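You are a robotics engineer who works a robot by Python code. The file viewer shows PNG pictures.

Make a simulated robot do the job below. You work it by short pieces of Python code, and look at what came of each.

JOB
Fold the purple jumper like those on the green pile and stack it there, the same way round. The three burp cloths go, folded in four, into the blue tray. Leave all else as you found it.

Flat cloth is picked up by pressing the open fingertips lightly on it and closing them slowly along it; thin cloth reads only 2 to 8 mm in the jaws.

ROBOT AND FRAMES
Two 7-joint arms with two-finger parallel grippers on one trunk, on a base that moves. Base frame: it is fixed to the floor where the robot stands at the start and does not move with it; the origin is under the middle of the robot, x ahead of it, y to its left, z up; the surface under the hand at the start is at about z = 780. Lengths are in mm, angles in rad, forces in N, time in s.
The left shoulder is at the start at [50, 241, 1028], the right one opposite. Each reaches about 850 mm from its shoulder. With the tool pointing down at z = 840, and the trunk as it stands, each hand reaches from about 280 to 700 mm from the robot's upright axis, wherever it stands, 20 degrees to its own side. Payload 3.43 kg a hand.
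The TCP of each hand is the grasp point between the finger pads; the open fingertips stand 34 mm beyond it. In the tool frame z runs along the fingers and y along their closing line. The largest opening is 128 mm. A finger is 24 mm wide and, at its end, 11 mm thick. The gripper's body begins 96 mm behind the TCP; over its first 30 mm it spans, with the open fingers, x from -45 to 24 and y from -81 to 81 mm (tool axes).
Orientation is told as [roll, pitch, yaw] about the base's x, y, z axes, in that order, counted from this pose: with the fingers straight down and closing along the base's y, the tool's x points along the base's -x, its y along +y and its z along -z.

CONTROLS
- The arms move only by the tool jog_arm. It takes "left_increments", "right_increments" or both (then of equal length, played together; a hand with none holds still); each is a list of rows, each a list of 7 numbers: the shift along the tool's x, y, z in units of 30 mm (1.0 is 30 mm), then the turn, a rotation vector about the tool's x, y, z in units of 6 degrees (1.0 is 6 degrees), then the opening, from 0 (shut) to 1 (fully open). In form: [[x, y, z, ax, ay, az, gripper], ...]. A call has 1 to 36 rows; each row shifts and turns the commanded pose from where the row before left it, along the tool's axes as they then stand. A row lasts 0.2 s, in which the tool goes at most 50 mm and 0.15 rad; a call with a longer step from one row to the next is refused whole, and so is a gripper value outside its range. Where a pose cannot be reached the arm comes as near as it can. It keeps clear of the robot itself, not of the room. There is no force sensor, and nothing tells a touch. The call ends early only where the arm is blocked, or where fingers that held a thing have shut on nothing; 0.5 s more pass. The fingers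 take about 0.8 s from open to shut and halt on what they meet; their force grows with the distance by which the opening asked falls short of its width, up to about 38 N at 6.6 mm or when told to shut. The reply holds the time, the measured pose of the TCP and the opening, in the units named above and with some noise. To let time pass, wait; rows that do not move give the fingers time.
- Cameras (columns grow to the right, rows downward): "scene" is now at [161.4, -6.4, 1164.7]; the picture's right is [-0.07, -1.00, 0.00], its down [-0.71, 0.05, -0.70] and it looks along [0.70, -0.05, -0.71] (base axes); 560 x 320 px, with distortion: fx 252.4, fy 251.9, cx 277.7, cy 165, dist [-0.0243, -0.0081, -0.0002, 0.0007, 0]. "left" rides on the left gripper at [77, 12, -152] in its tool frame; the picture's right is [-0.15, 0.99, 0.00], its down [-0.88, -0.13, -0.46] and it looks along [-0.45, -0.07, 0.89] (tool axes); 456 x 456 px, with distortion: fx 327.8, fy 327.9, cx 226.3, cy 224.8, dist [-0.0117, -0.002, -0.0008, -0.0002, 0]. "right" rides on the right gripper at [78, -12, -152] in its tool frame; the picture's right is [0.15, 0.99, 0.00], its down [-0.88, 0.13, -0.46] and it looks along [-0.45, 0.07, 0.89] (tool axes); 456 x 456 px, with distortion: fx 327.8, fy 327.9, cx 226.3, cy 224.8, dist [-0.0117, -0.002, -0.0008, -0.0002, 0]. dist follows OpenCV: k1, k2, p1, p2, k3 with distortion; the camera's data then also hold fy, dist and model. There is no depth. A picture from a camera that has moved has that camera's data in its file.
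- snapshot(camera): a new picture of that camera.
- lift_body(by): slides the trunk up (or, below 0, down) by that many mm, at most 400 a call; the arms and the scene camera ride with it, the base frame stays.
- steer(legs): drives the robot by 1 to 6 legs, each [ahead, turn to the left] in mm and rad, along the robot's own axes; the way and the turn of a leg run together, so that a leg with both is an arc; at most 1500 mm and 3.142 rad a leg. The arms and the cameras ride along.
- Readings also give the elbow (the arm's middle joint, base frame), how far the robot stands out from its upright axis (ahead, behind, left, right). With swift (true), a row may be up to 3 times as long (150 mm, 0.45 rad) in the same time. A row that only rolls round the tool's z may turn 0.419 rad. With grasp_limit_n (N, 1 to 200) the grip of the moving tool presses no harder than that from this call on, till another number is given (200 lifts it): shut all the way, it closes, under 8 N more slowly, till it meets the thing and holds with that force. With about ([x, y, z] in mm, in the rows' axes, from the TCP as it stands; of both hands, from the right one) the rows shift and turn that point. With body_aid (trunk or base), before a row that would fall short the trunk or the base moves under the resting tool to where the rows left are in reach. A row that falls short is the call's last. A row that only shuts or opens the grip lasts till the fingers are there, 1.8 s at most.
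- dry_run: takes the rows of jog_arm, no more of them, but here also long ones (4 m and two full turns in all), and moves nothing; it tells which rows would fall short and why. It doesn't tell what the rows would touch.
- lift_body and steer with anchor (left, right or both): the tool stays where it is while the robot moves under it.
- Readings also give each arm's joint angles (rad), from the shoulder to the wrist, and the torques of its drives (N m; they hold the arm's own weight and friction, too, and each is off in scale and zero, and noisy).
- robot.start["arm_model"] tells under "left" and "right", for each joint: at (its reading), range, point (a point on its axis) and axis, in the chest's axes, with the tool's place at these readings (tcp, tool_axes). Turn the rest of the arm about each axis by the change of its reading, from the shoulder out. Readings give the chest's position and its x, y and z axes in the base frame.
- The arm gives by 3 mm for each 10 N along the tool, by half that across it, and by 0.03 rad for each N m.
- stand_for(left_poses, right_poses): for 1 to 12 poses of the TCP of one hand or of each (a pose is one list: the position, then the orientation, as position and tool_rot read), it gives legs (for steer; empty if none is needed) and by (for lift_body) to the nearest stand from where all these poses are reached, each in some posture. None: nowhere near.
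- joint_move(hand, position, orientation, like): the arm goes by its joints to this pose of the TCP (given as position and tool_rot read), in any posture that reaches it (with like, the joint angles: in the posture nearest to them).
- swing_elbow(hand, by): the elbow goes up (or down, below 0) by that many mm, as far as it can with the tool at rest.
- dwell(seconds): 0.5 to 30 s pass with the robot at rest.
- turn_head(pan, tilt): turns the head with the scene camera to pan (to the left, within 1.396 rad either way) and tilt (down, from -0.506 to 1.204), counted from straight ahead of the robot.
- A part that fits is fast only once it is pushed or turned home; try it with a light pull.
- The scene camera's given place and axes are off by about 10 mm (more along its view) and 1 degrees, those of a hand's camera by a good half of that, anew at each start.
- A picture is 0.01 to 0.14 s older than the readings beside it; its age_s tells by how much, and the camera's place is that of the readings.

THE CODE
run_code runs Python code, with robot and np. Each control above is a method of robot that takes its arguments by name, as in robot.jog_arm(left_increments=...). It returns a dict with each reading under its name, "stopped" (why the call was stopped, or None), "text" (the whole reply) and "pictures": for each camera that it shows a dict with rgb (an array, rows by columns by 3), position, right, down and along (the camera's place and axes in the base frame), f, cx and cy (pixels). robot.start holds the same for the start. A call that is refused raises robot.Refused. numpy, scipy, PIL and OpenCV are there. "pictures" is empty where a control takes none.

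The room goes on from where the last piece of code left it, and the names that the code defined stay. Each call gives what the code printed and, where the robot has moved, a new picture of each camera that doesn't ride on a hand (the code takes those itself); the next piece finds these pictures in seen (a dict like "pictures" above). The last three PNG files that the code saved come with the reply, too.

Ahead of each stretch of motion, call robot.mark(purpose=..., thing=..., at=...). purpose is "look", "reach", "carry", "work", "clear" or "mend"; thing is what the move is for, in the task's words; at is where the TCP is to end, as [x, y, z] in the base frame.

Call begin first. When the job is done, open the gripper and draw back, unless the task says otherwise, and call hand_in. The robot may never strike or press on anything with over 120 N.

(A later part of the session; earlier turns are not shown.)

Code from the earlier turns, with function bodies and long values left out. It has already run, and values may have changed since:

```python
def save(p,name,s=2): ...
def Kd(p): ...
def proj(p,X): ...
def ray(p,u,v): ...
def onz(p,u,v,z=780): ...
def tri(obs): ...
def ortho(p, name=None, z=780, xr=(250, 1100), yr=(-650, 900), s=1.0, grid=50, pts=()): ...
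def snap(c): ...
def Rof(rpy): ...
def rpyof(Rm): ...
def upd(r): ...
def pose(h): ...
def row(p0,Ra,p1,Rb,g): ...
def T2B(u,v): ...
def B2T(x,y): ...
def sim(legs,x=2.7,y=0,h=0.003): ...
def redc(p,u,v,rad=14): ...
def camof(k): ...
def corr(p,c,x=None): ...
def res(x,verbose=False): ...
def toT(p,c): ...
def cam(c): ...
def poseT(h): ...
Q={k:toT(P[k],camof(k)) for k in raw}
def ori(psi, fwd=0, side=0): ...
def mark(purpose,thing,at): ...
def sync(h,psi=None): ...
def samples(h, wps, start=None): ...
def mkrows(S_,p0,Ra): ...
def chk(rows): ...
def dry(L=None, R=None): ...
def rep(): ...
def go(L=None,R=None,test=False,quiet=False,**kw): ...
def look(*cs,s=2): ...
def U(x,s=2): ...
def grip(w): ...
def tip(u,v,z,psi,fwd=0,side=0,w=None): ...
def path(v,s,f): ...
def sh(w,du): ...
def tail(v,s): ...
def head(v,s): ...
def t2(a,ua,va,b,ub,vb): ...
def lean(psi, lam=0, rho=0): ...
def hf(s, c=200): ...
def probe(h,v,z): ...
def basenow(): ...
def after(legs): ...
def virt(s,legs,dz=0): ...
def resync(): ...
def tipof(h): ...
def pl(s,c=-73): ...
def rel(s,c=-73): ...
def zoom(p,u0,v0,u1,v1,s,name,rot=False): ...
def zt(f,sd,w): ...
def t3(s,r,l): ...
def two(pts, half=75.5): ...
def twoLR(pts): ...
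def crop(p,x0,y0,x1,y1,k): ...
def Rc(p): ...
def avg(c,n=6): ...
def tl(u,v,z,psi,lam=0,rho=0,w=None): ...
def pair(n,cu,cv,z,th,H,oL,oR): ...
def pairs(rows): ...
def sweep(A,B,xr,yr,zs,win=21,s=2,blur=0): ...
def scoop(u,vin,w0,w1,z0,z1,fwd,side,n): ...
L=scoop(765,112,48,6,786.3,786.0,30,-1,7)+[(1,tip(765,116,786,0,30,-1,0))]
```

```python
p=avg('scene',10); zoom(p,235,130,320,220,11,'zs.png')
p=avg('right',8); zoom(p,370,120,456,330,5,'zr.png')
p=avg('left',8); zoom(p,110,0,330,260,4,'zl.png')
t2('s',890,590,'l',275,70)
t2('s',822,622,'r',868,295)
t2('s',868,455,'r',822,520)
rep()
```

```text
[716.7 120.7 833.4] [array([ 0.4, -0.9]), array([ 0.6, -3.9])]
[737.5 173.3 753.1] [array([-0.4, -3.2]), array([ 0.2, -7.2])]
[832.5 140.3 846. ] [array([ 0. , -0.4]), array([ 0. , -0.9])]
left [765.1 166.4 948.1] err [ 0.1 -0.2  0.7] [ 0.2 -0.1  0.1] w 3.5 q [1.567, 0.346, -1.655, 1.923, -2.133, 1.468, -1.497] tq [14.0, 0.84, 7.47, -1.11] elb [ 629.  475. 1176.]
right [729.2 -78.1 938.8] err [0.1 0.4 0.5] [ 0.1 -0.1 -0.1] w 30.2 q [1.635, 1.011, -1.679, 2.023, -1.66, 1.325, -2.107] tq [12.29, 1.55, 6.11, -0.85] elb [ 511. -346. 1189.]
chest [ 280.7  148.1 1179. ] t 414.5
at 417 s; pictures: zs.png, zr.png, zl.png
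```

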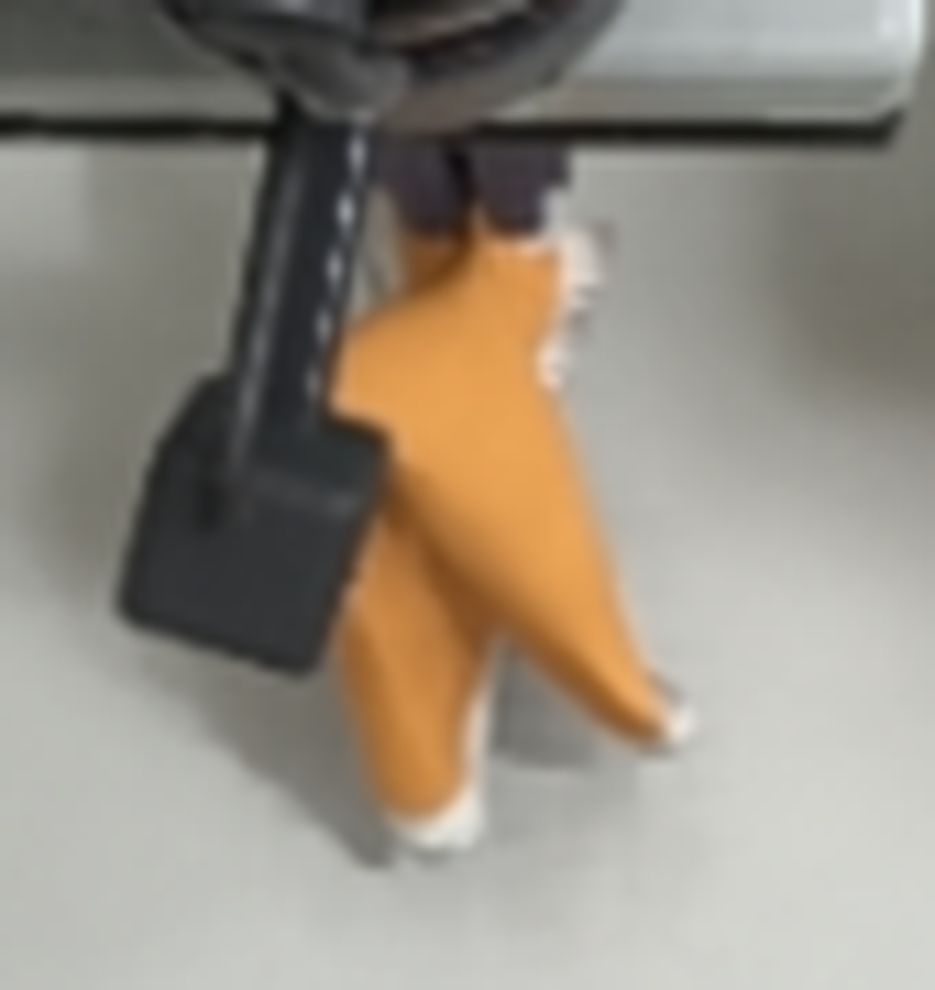

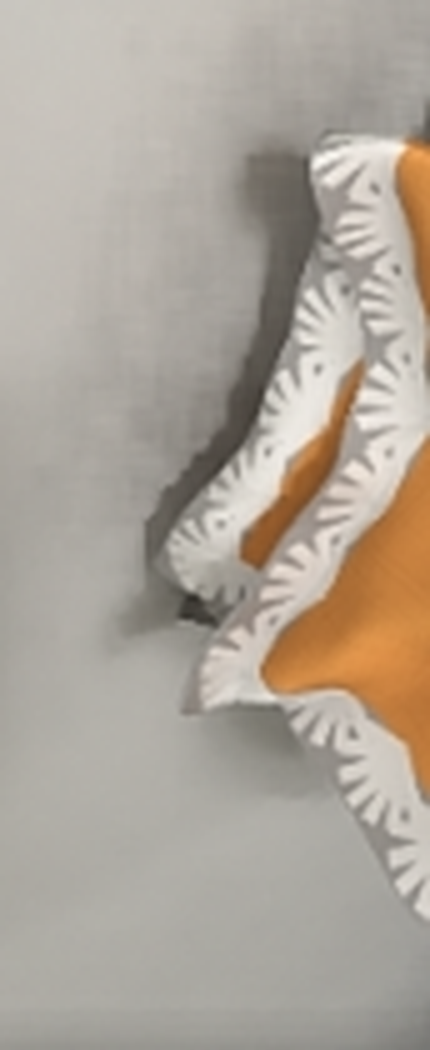

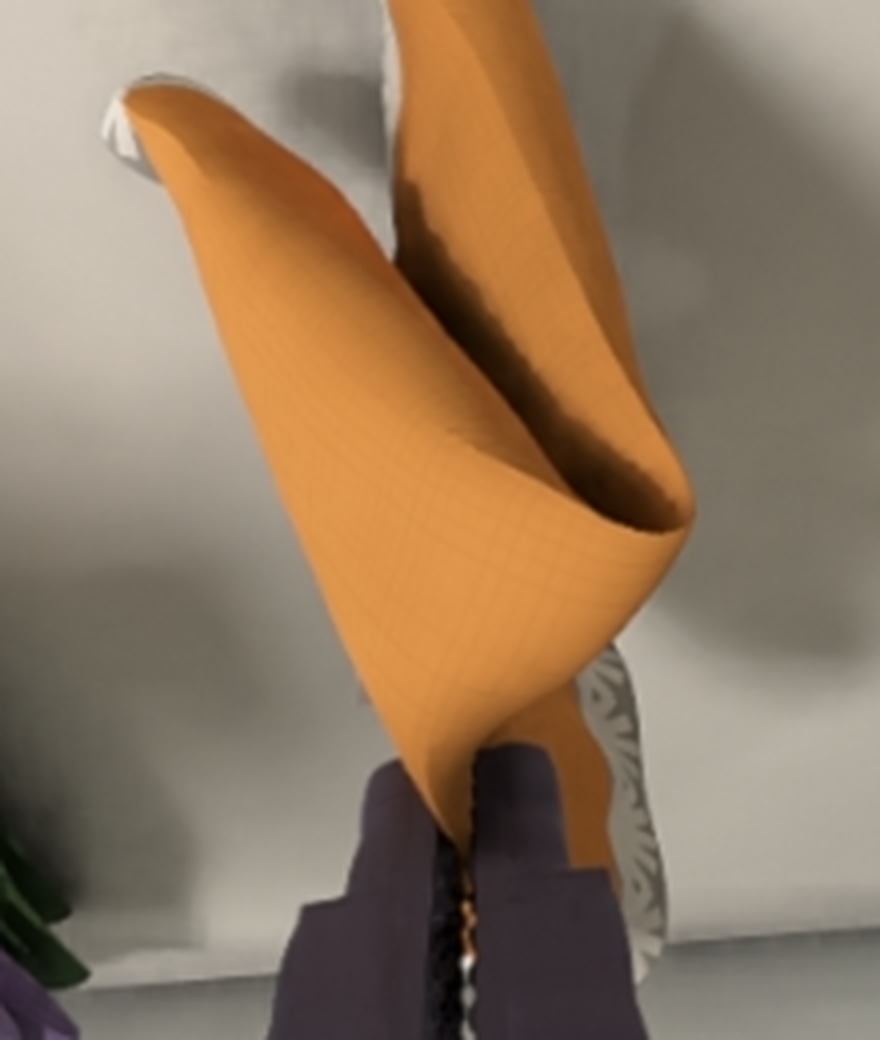

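```python
mark('look','orange burp cloth',(735,-75,900))
Rw=[(6,tip(740,-45,885,0,12,42,30))]
go(R=Rw)
p=avg('right',6); save(p,'right.png',2)
```

```text
left [765.1 166.5 947.8] err [ 0.1 -0.1  0.4] [ 0.3 -0.1  0.2] w 3.5 q [1.567, 0.346, -1.655, 1.923, -2.135, 1.468, -1.496] tq [13.48, 1.32, 7.4, -0.56] elb [ 629.  475. 1176.]
right [733.7 -67.1 910.7] err [0.8 0.2 1. ] [0.2 0.  0.1] w 30.2 q [1.302, 1.26, -1.569, 1.89, -1.136, 0.792, -2.717] tq [10.43, 4.79, 6.25, 0.32] elb [ 439. -383. 1149.]
chest [ 280.7  148.1 1179. ] t 418.7
at 419 s; pictures: scene, right.png
```

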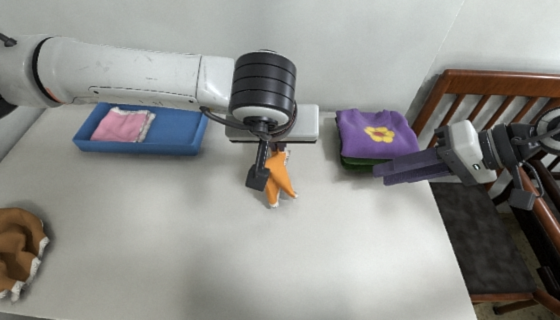

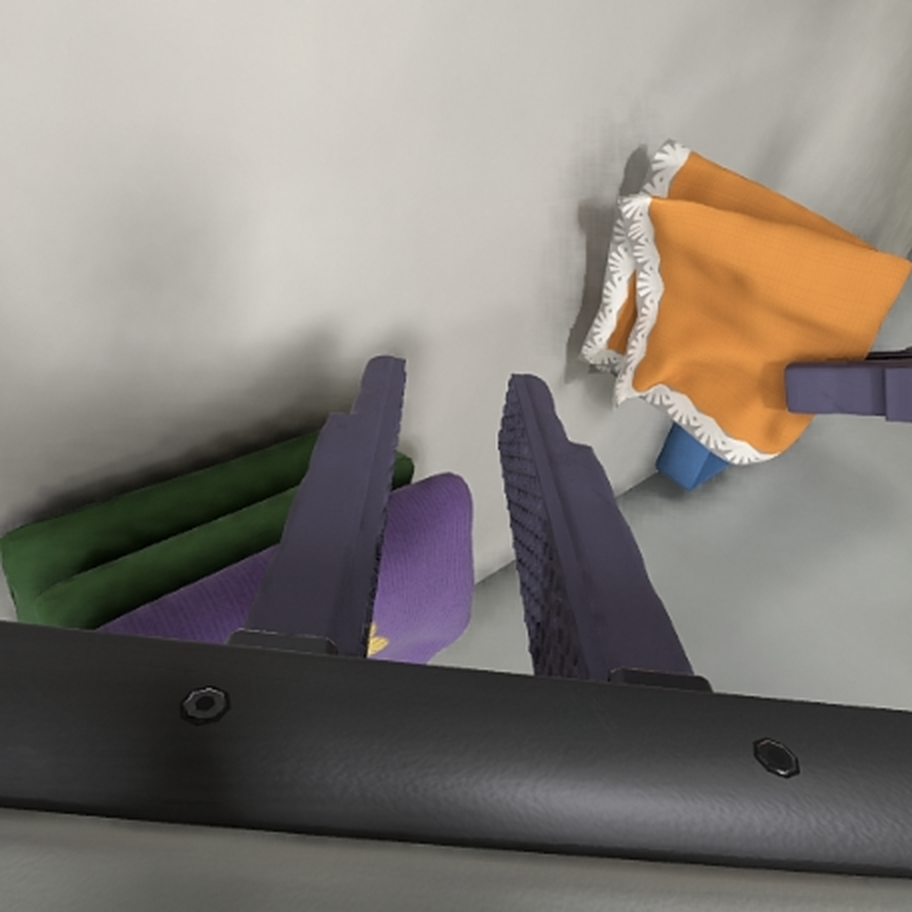

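```python
zoom(Q['r'],270,55,456,250,5,'zr.png')
t2('s',822,622,'r',668,143)
t2('s',890,590,'r',622,197)
t2('s',868,455,'r',620,402)
# second-layer far corner: earlier right picture vs this one
for z in (785,795,805,815,825,835):
    print(z,onz(Q['r'],U(586),U(358),z).round(0),onz(Q['r'],U(668),U(143),z).round(0))
print(Q['r']['position'])
```

```text
[701.4 170.2 804.5] [array([0., 0.]), array([0., 0.])]
[721.  120.6 819.2] [array([0. , 0.7]), array([0.3, 1.7])]
[832.9 140.2 845. ] [array([ 0.1, -0.2]), array([-0.1, -0.5])]
785 [850. 187. 785.] [709. 203. 785.]
795 [840. 171. 795.] [705. 186. 795.]
805 [830. 155. 805.] [701. 169. 805.]
815 [819. 138. 815.] [697. 152. 815.]
825 [809. 122. 825.] [693. 135. 825.]
835 [799. 106. 835.] [690. 118. 835.]
[ 624.88641866 -166.52922476 1002.9614774 ]
at 419 s; pictures: zr.png
```

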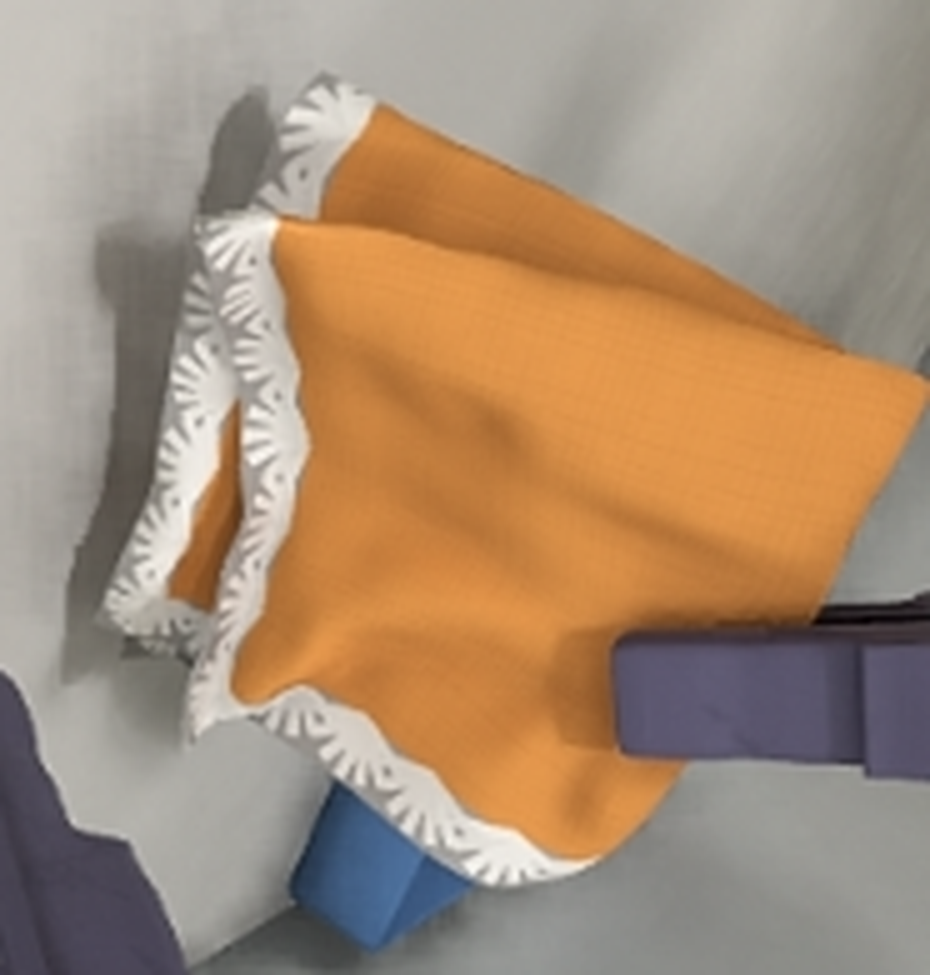

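```python
mark('carry','orange burp cloth',(954,507,803))
go(L=[(3,tip(805,215,948,0,30,-3)),(5,tip(872,335,970,0,30,-3)),(4,tip(946,440,964,0,30,-2)),(4,tip(954,455,922,0,30,-2))])
look('scene','left','right')
```

```text
left [937. 456. 952.] err [ 0.  -0.1  0.6] [ 0.1 -0.2  0. ] w 3.5 q [1.522, 0.834, -1.569, 1.395, -1.876, 1.075, -2.496] tq [14.44, 2.3, 7.56, -0.79] elb [ 554.  606. 1168.]
right [733.6 -67.  910.6] err [0.7 0.2 0.9] [0.1 0.1 0.1] w 30.2 q [1.302, 1.26, -1.569, 1.892, -1.138, 0.794, -2.716] tq [10.45, 4.16, 6.38, 0.06] elb [ 439. -383. 1149.]
chest [ 280.7  148.1 1179.1] t 422.3
at 423 s; pictures: scene, scene.png, left.png, right.png
```

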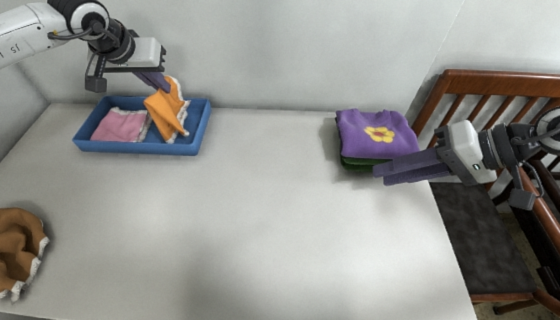

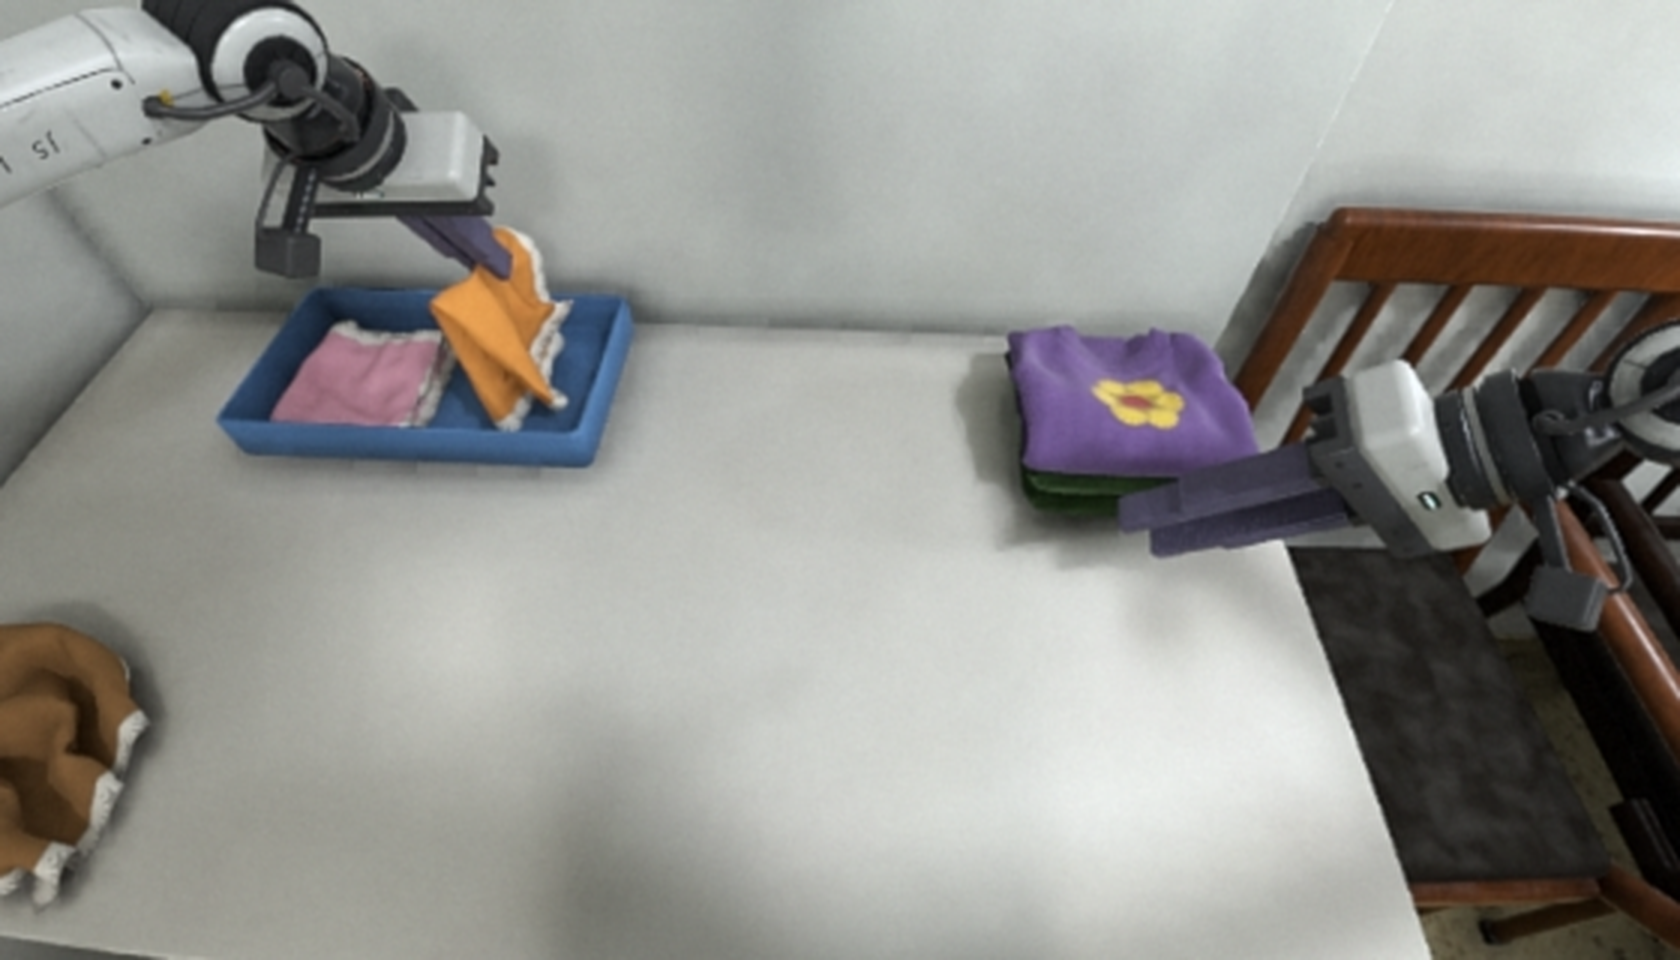

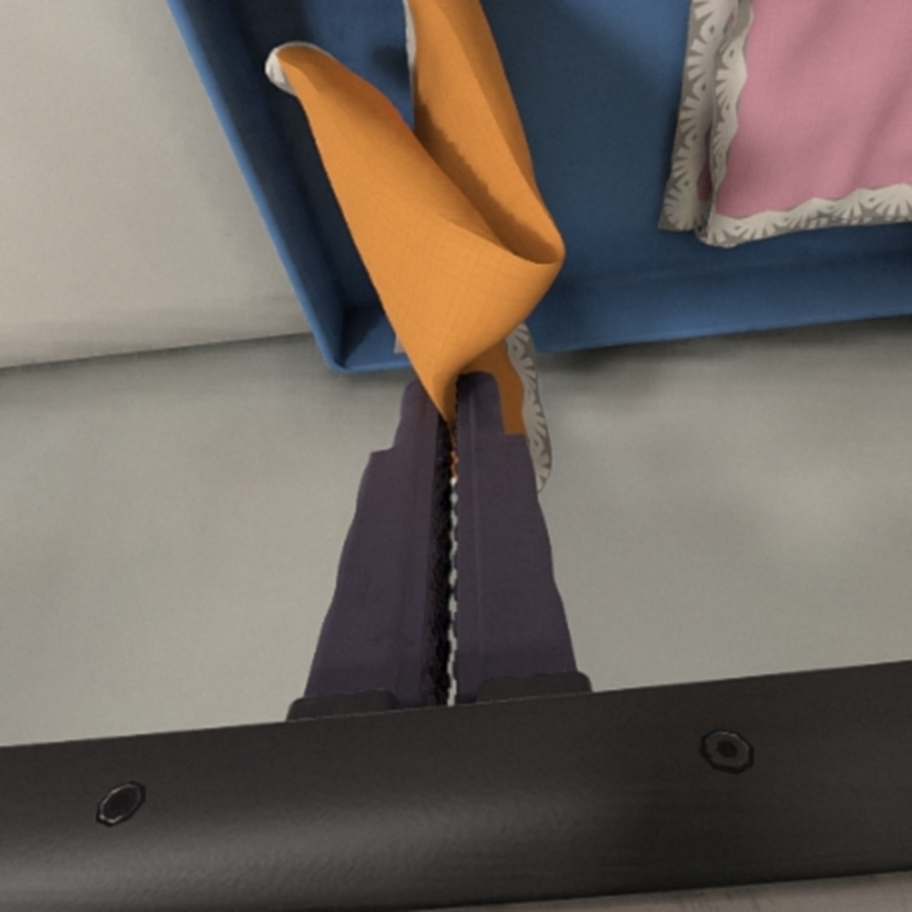

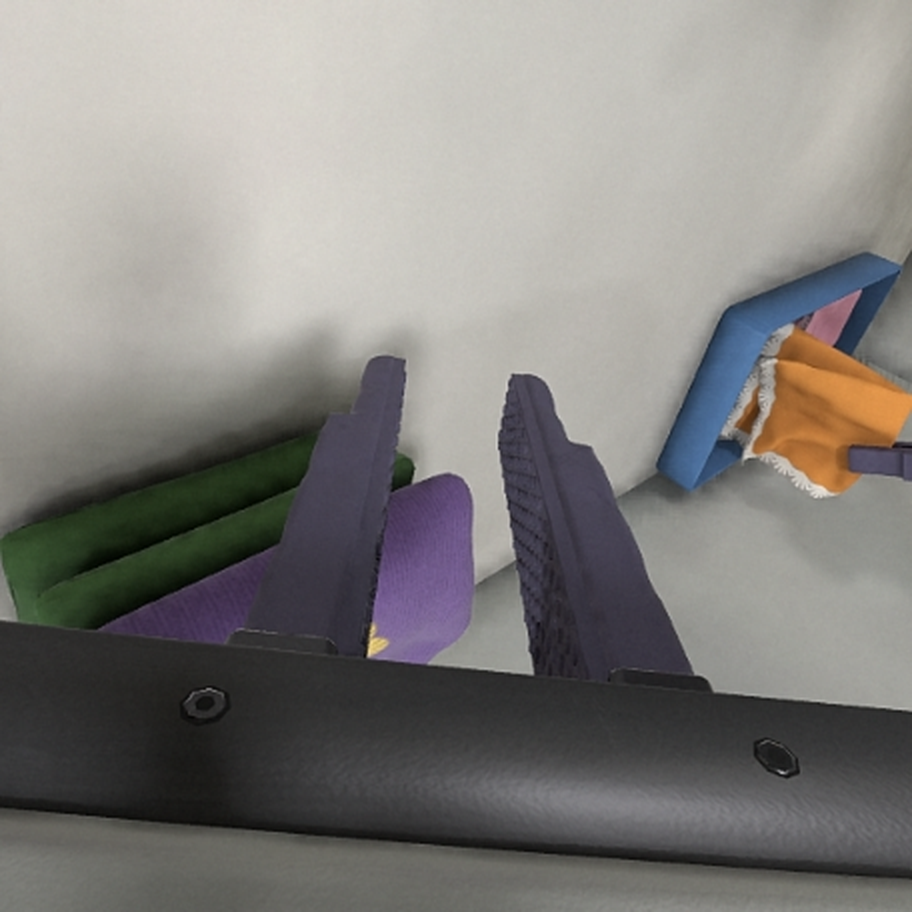

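```python
t2('s',510,228,'l',545,490)
go(L=[(3,tip(956,440,905,0,30,-2)),(2,tip(956,464,884,0,30,-2)),(3,tip(956,492,850,0,30,-2))])
look('scene','left')
zoom(Q['s'],110,70,230,170,8,'zs.png')
```

```text
[1050.3  484.1  899.6] [array([-0.1, -0.3]), array([-0.3, -0.8])]
left [939.2 493.5 880.1] err [0.2 0.5 0.7] [ 0.  -0.2 -0. ] w 3.5 q [1.391, 0.855, -1.59, 1.293, -1.887, 0.909, -2.583] tq [14.94, 2.23, 6.88, -0.28] elb [ 546.  610. 1139.]
right [733.5 -67.1 910.6] err [0.6 0.2 0.9] [0.1 0.1 0.1] w 30.2 q [1.302, 1.26, -1.569, 1.892, -1.138, 0.794, -2.716] tq [10.42, 4.32, 6.45, 0.13] elb [ 439. -383. 1149.]
chest [ 280.7  148.1 1179.1] t 424.5
at 425 s; pictures: scene, scene.png, left.png, zs.png
```

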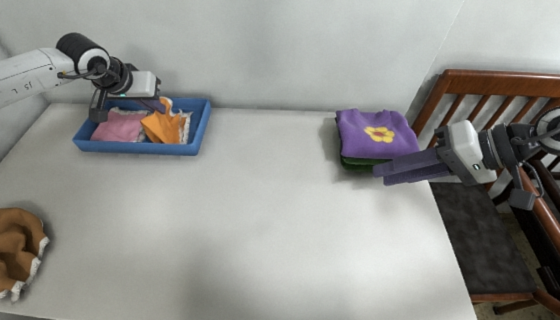

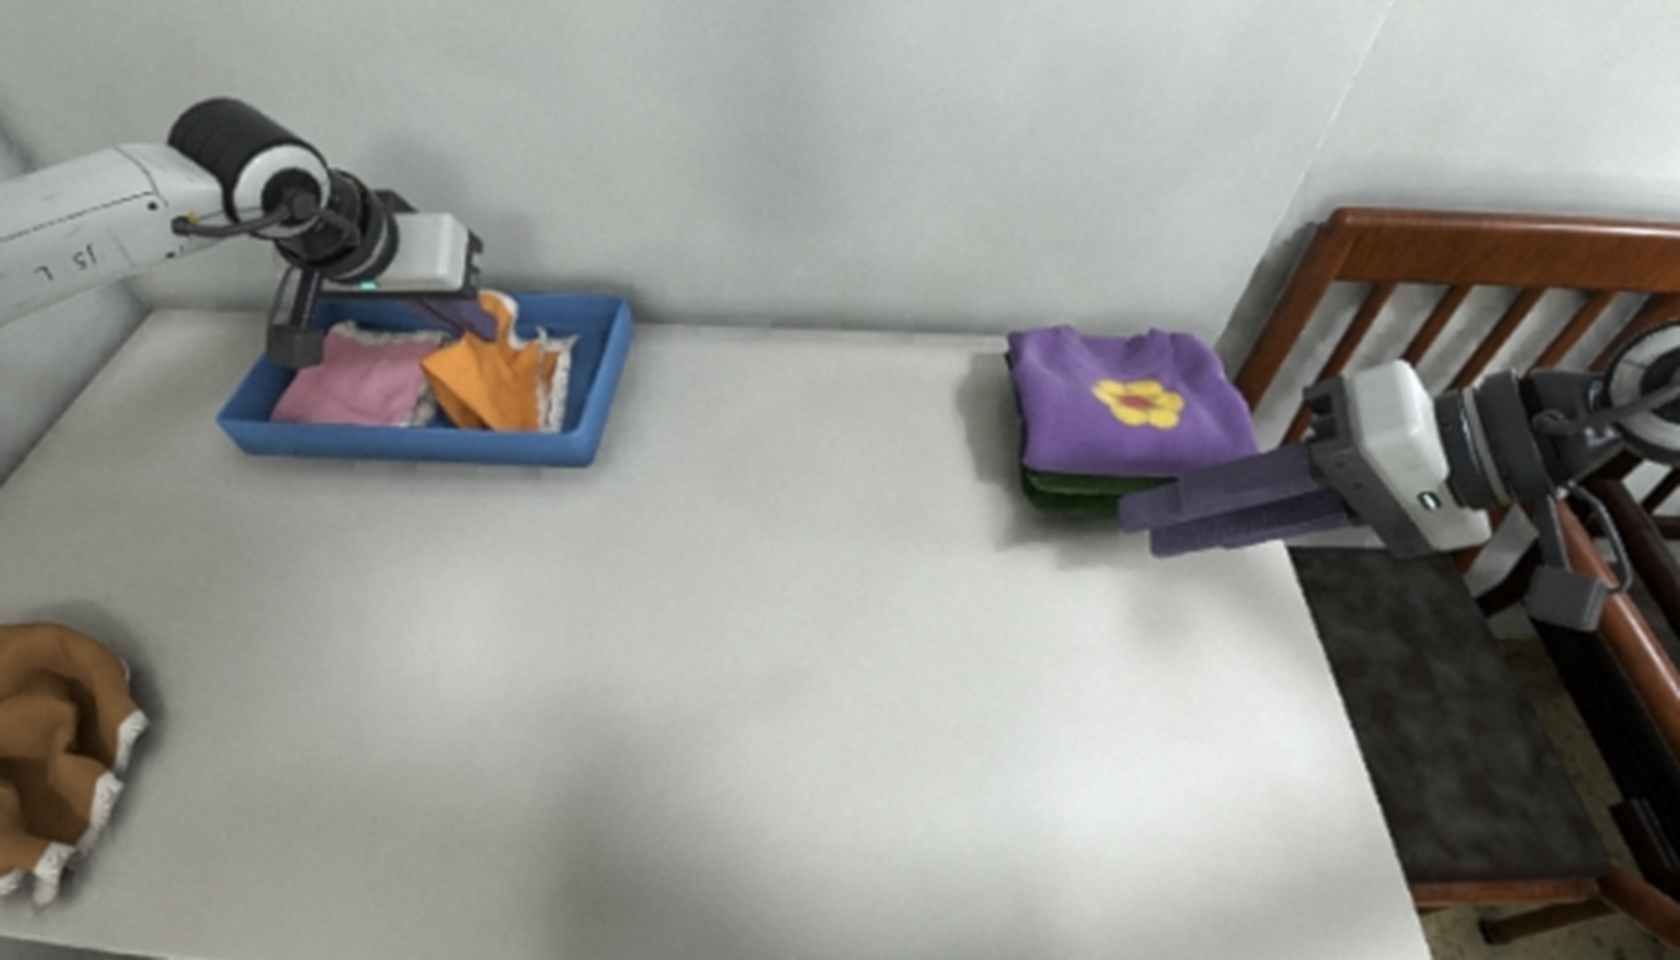

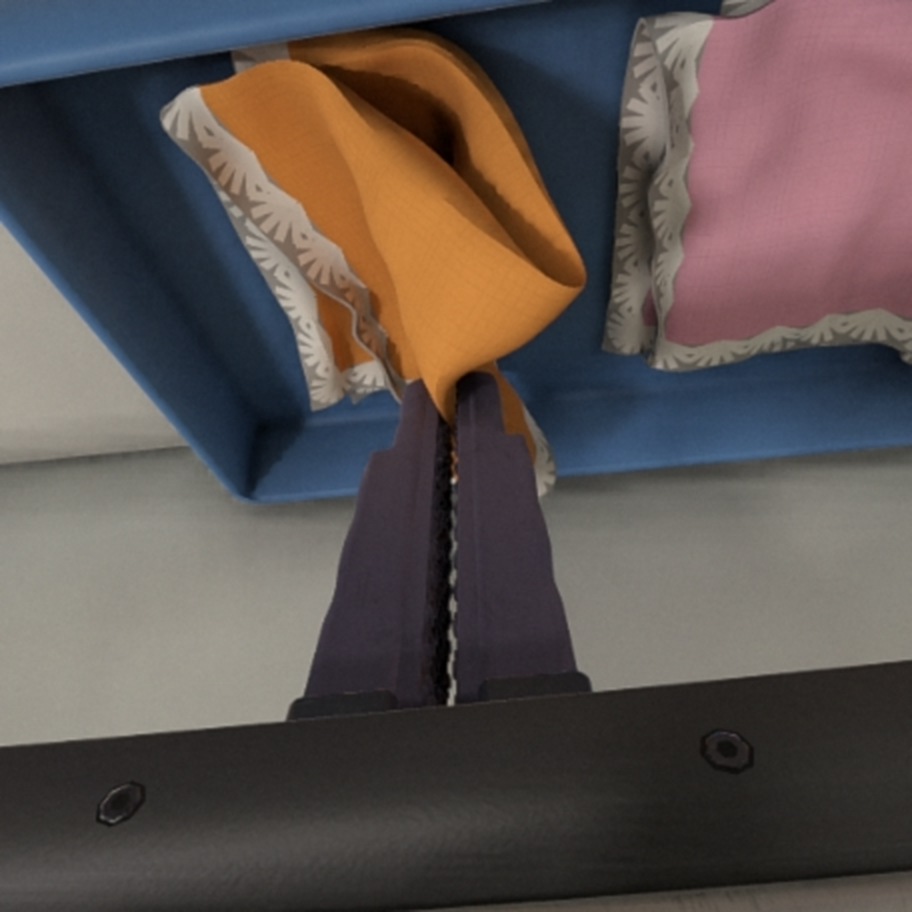

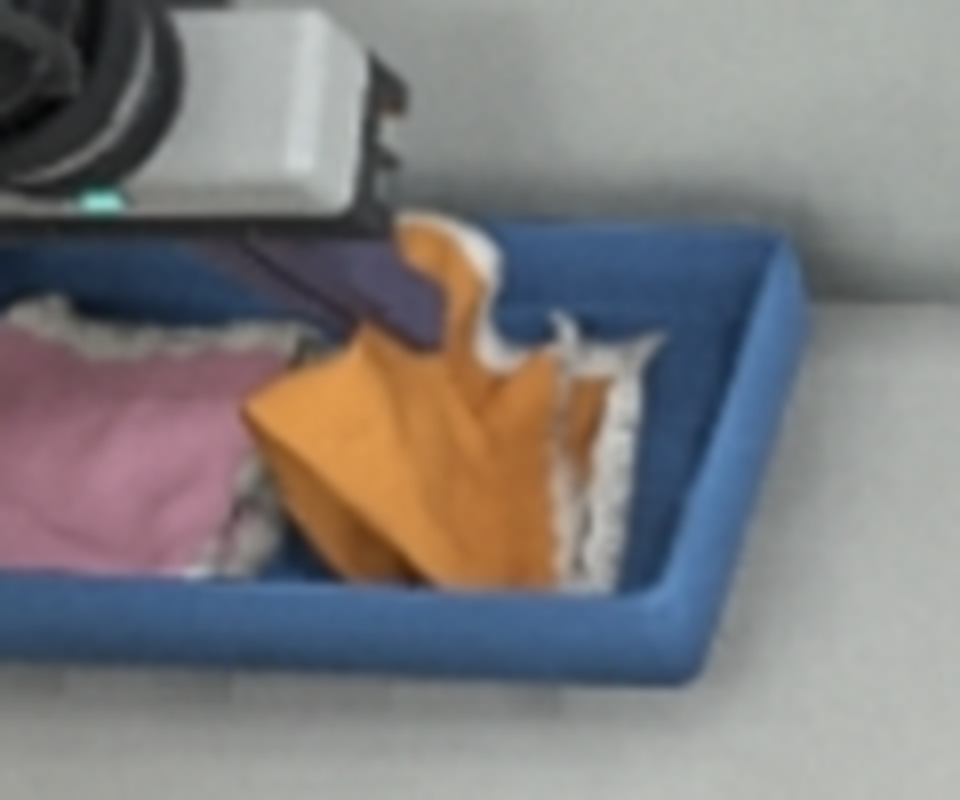

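```python
t2('s',487,293,'l',548,495)
t2('s',422,361,'l',584,288)
t2('s',579,336,'l',312,408)
for nm,x,y,z in(('top NR',160,118,795),('bot NR',232,55,790),('inner FR',312,408,790),('pink FR',604,350,788),('pink NR',637,20,788),('tray floor FR',255,425,786),('tray floor far',600,385,786),('rim far',600,484,828),('rim FR',245,500,828)):
    print(nm,onz(Q['l'],U(x),U(y),z).round(0))
```

```text
[1028.4  520.3  841.7] [array([-0.4, -0.7]), array([-1.3, -2.6])]
[902.4 527.1 862.4] [array([-0. ,  0.4]), array([-0. ,  2.6])]
[1004.1  429.2  808.1] [array([0. , 0.2]), array([0.1, 0.6])]
top NR [886. 422. 795.]
bot NR [876. 446. 790.]
inner FR [1027.  421.  790.]
pink FR [1010.  551.  788.]
pink NR [883. 550. 788.]
tray floor FR [1040.  388.  786.]
tray floor far [1037.  551.  786.]
rim far [1053.  546.  828.]
rim FR [1038.  390.  828.]
at 425 s; pictures: none, as the robot has not moved
```

```python
go(L=[(2,tip(954,510,826,0,30,-3)),(3,tip(952,522,801,0,30,-4))],quiet=True)
mark('clear','orange burp cloth',(900,560,880))
go(L=[(2,tip(952,526,802,0,30,-4,20)),(3,tip(952,541,808,0,30,-2,26)),(2,tip(950,552,830,0,30,0,30)),(3,tip(915,565,895,0,27,3,34))])
look('scene','left')
avg('scene'); zoom(Q['s'],60,80,230,170,7,'zs.png')
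```

```text
left [899.1 562.7 926.4] err [-0.4 -0.7  1.1] [-0.  -0.   0.1] w 33.0 q [1.508, 1.03, -1.613, 1.41, -1.834, 1.059, -2.693] tq [13.49, 1.44, 7.55, -1.16] elb [ 508.  645. 1166.]
right [733.7 -67.1 910.4] err [0.8 0.2 0.7] [0.1 0.1 0.1] w 30.2 q [1.304, 1.262, -1.569, 1.892, -1.136, 0.794, -2.714] tq [10.7, 4.39, 6.43, 0.24] elb [ 439. -383. 1148.]
chest [ 280.9  148.1 1178.3] t 428.8
at 429 s; pictures: scene, scene.png, left.png, zs.png
```

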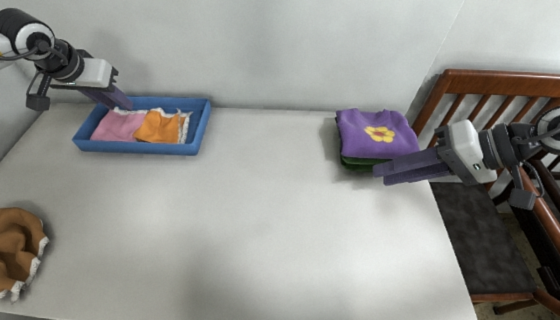

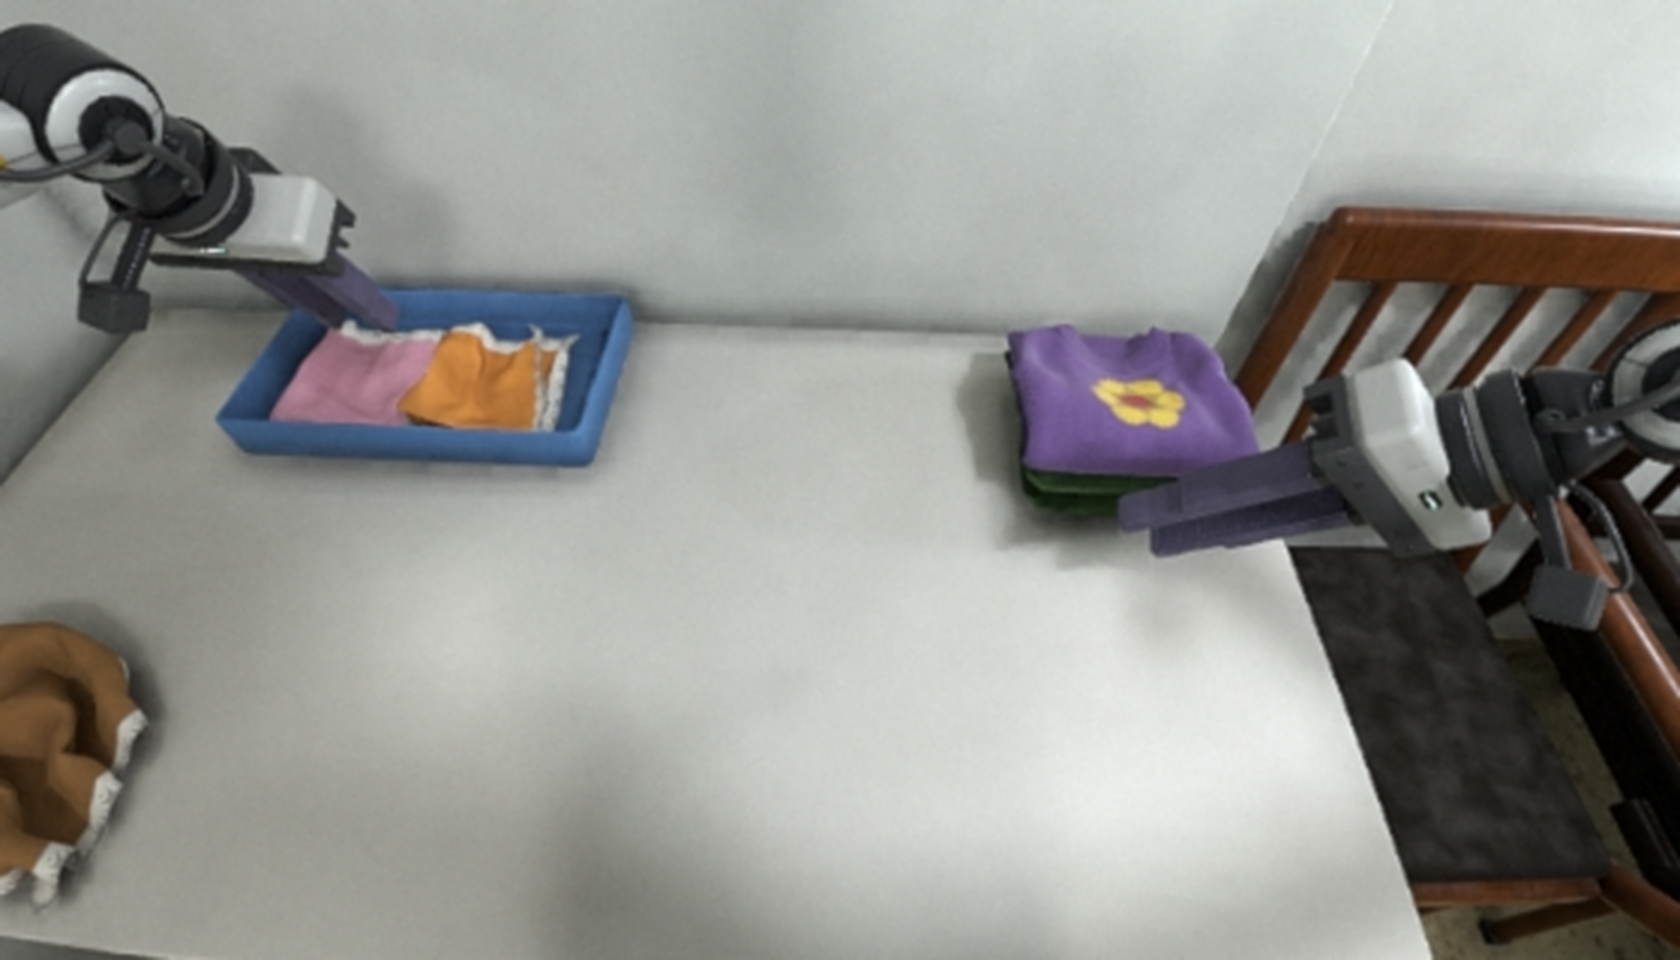

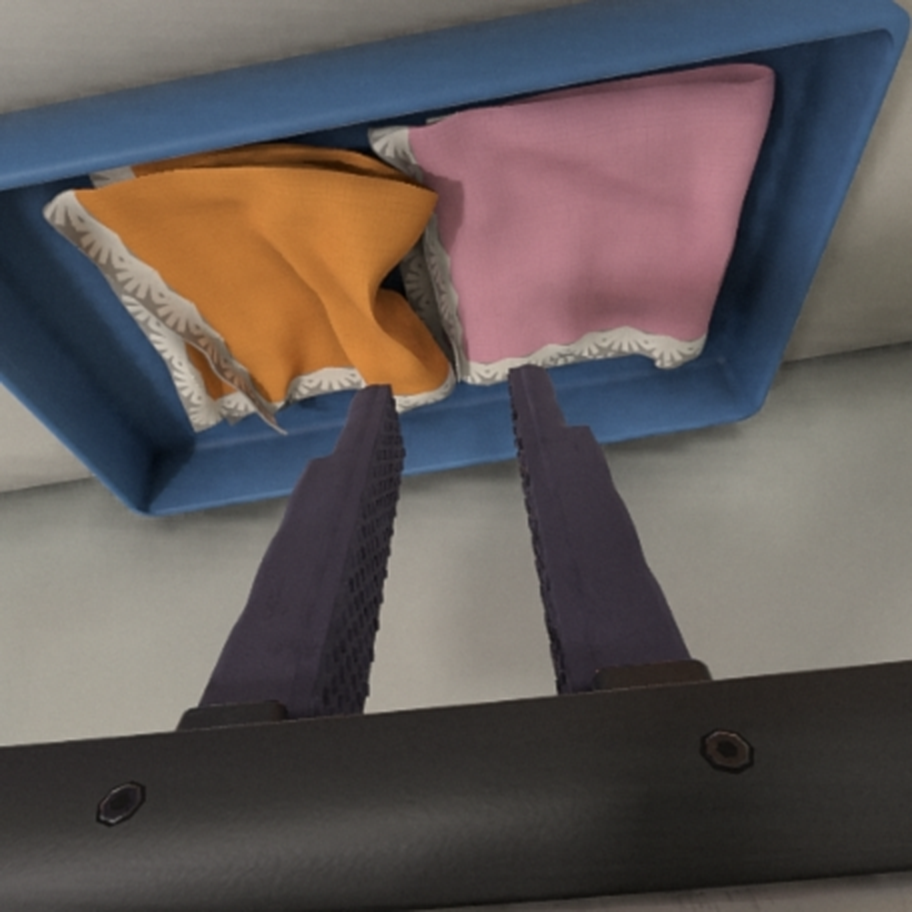

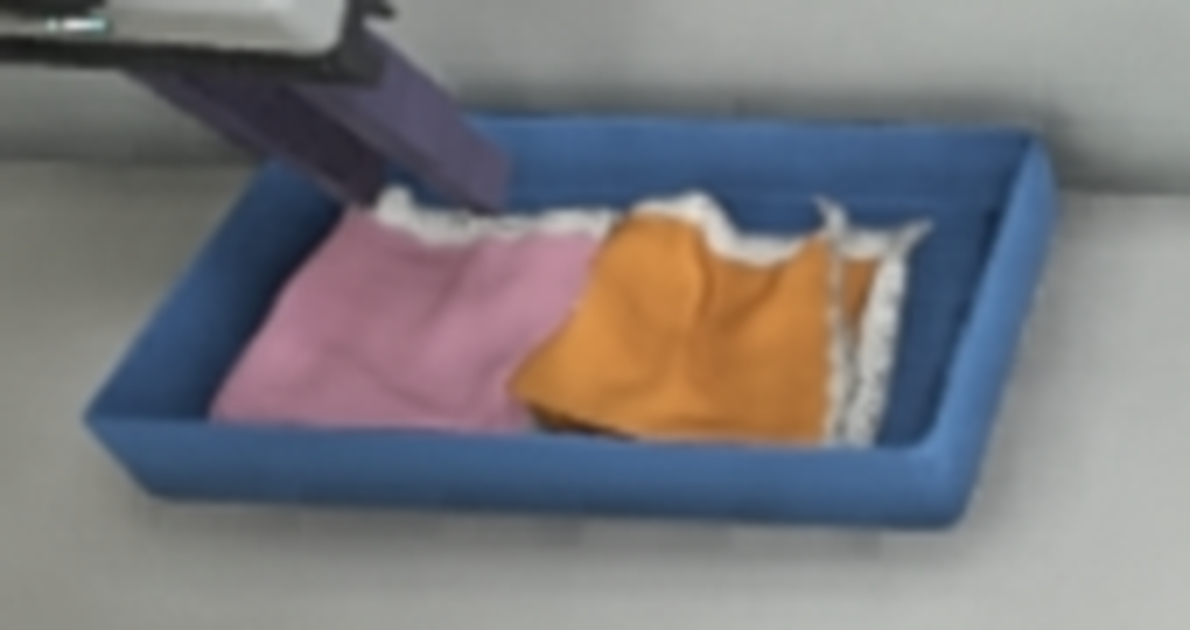

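```python
avg('left')
def sz(x,y): return (60+x/7)*3,(80+y/7)*3
for nm,(a,b),(c,d) in (('NL',(510,385),(437,197)),('FL',(630,212),(453,378)),('FRtop',(820,200),(287,433)),('FRinner',(930,222),(195,431)),('ridge far',(700,195),(397,411)),('notch',(585,290),(378,290))):
    print(nm,end=' '); t2('s',*sz(a,b),'l',c,d)
ortho(Q['l'],'ol.png',z=800,xr=(840,1060),yr=(380,720),s=3.5,grid=20)
zoom(Q['l'],10,50,250,230,5,'zl.png',True)
```

```text
NL [898.5 569.7 810.6] [array([-0. ,  0.1]), array([-0. ,  0.3])]
FL [1006.1  563.2  803.6] [array([0. , 0.9]), array([0.3, 2.7])]
FRtop [1009.7  477.1  814.3] [array([-0., -0.]), array([-0. , -0.1])]
FRinner [1006.1  430.5  806.6] [array([0. , 0.1]), array([0.1, 0.4])]
ridge far [1014.1  532.6  809.7] [array([0. , 0.3]), array([0.2, 1. ])]
notch [924.4 541.4 831.5] [array([-0.4,  1.8]), array([0.1, 7. ])]
at 429 s; pictures: ol.png, zl.png
```

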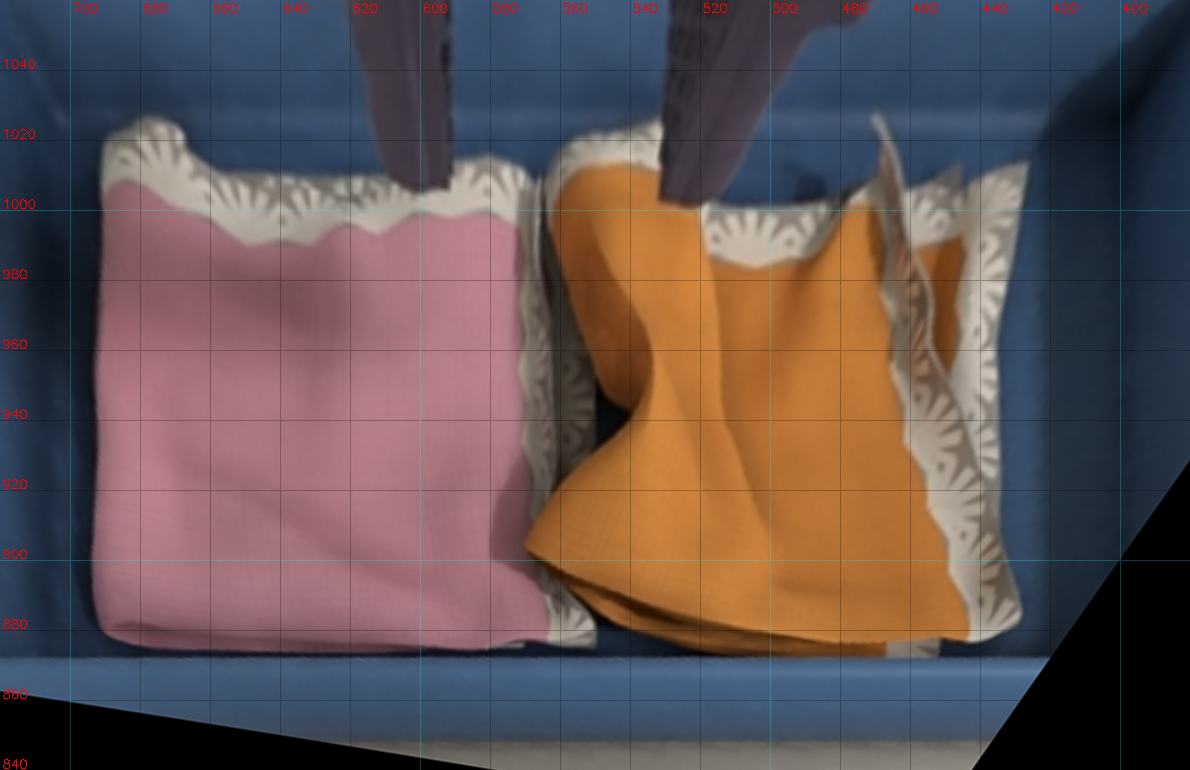

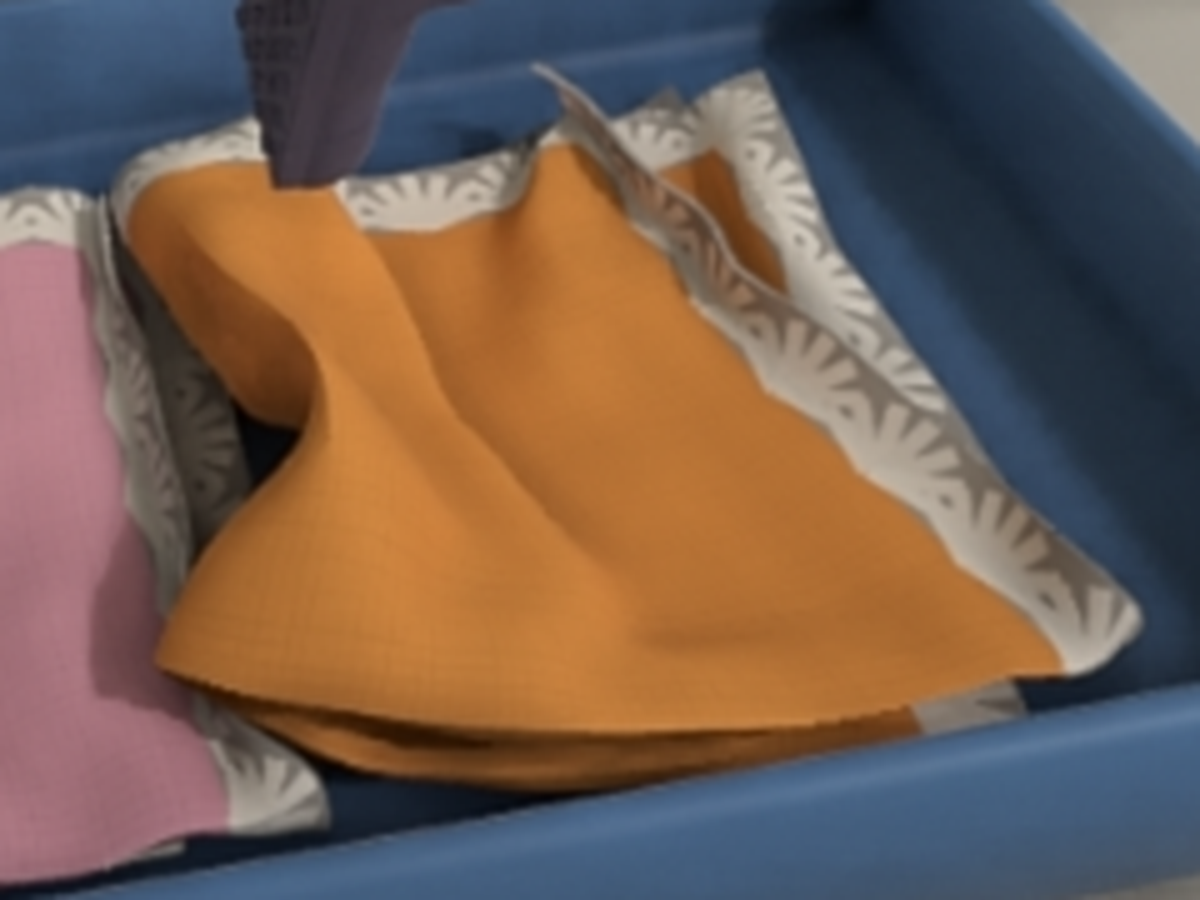

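```python
mark('work','orange burp cloth',(950,522,796))
L=[(4,tip(944,502,835,0,30,6,12)),(3,tip(951,498,793.3,0,30,6,12)),(6,tip(951,520,795.2,0,30,6,56)),(2,tip(950,523,815,0,30,5,56)),(4,tip(905,560,900,0,27,4,44))]
go(L=L)
look('scene','left')
avg('scene'); zoom(Q['s'],60,80,230,170,7,'zs.png')
```

```text
left [889.4 557.2 931.9] err [-0.1 -0.6  1.7] [ 0.3 -0.1 -0. ] w 44.5 q [1.506, 1.052, -1.593, 1.48, -1.881, 1.096, -2.648] tq [13.64, 1.75, 7.58, -0.89] elb [ 502.  648. 1167.]
right [733.6 -67.1 910.4] err [0.7 0.1 0.7] [0.1 0.1 0.1] w 30.2 q [1.304, 1.262, -1.569, 1.892, -1.136, 0.794, -2.714] tq [10.74, 4.41, 6.27, 0.33] elb [ 439. -383. 1148.]
chest [ 280.8  148.  1178.3] t 433.0
at 433 s; pictures: scene, scene.png, left.png, zs.png
```

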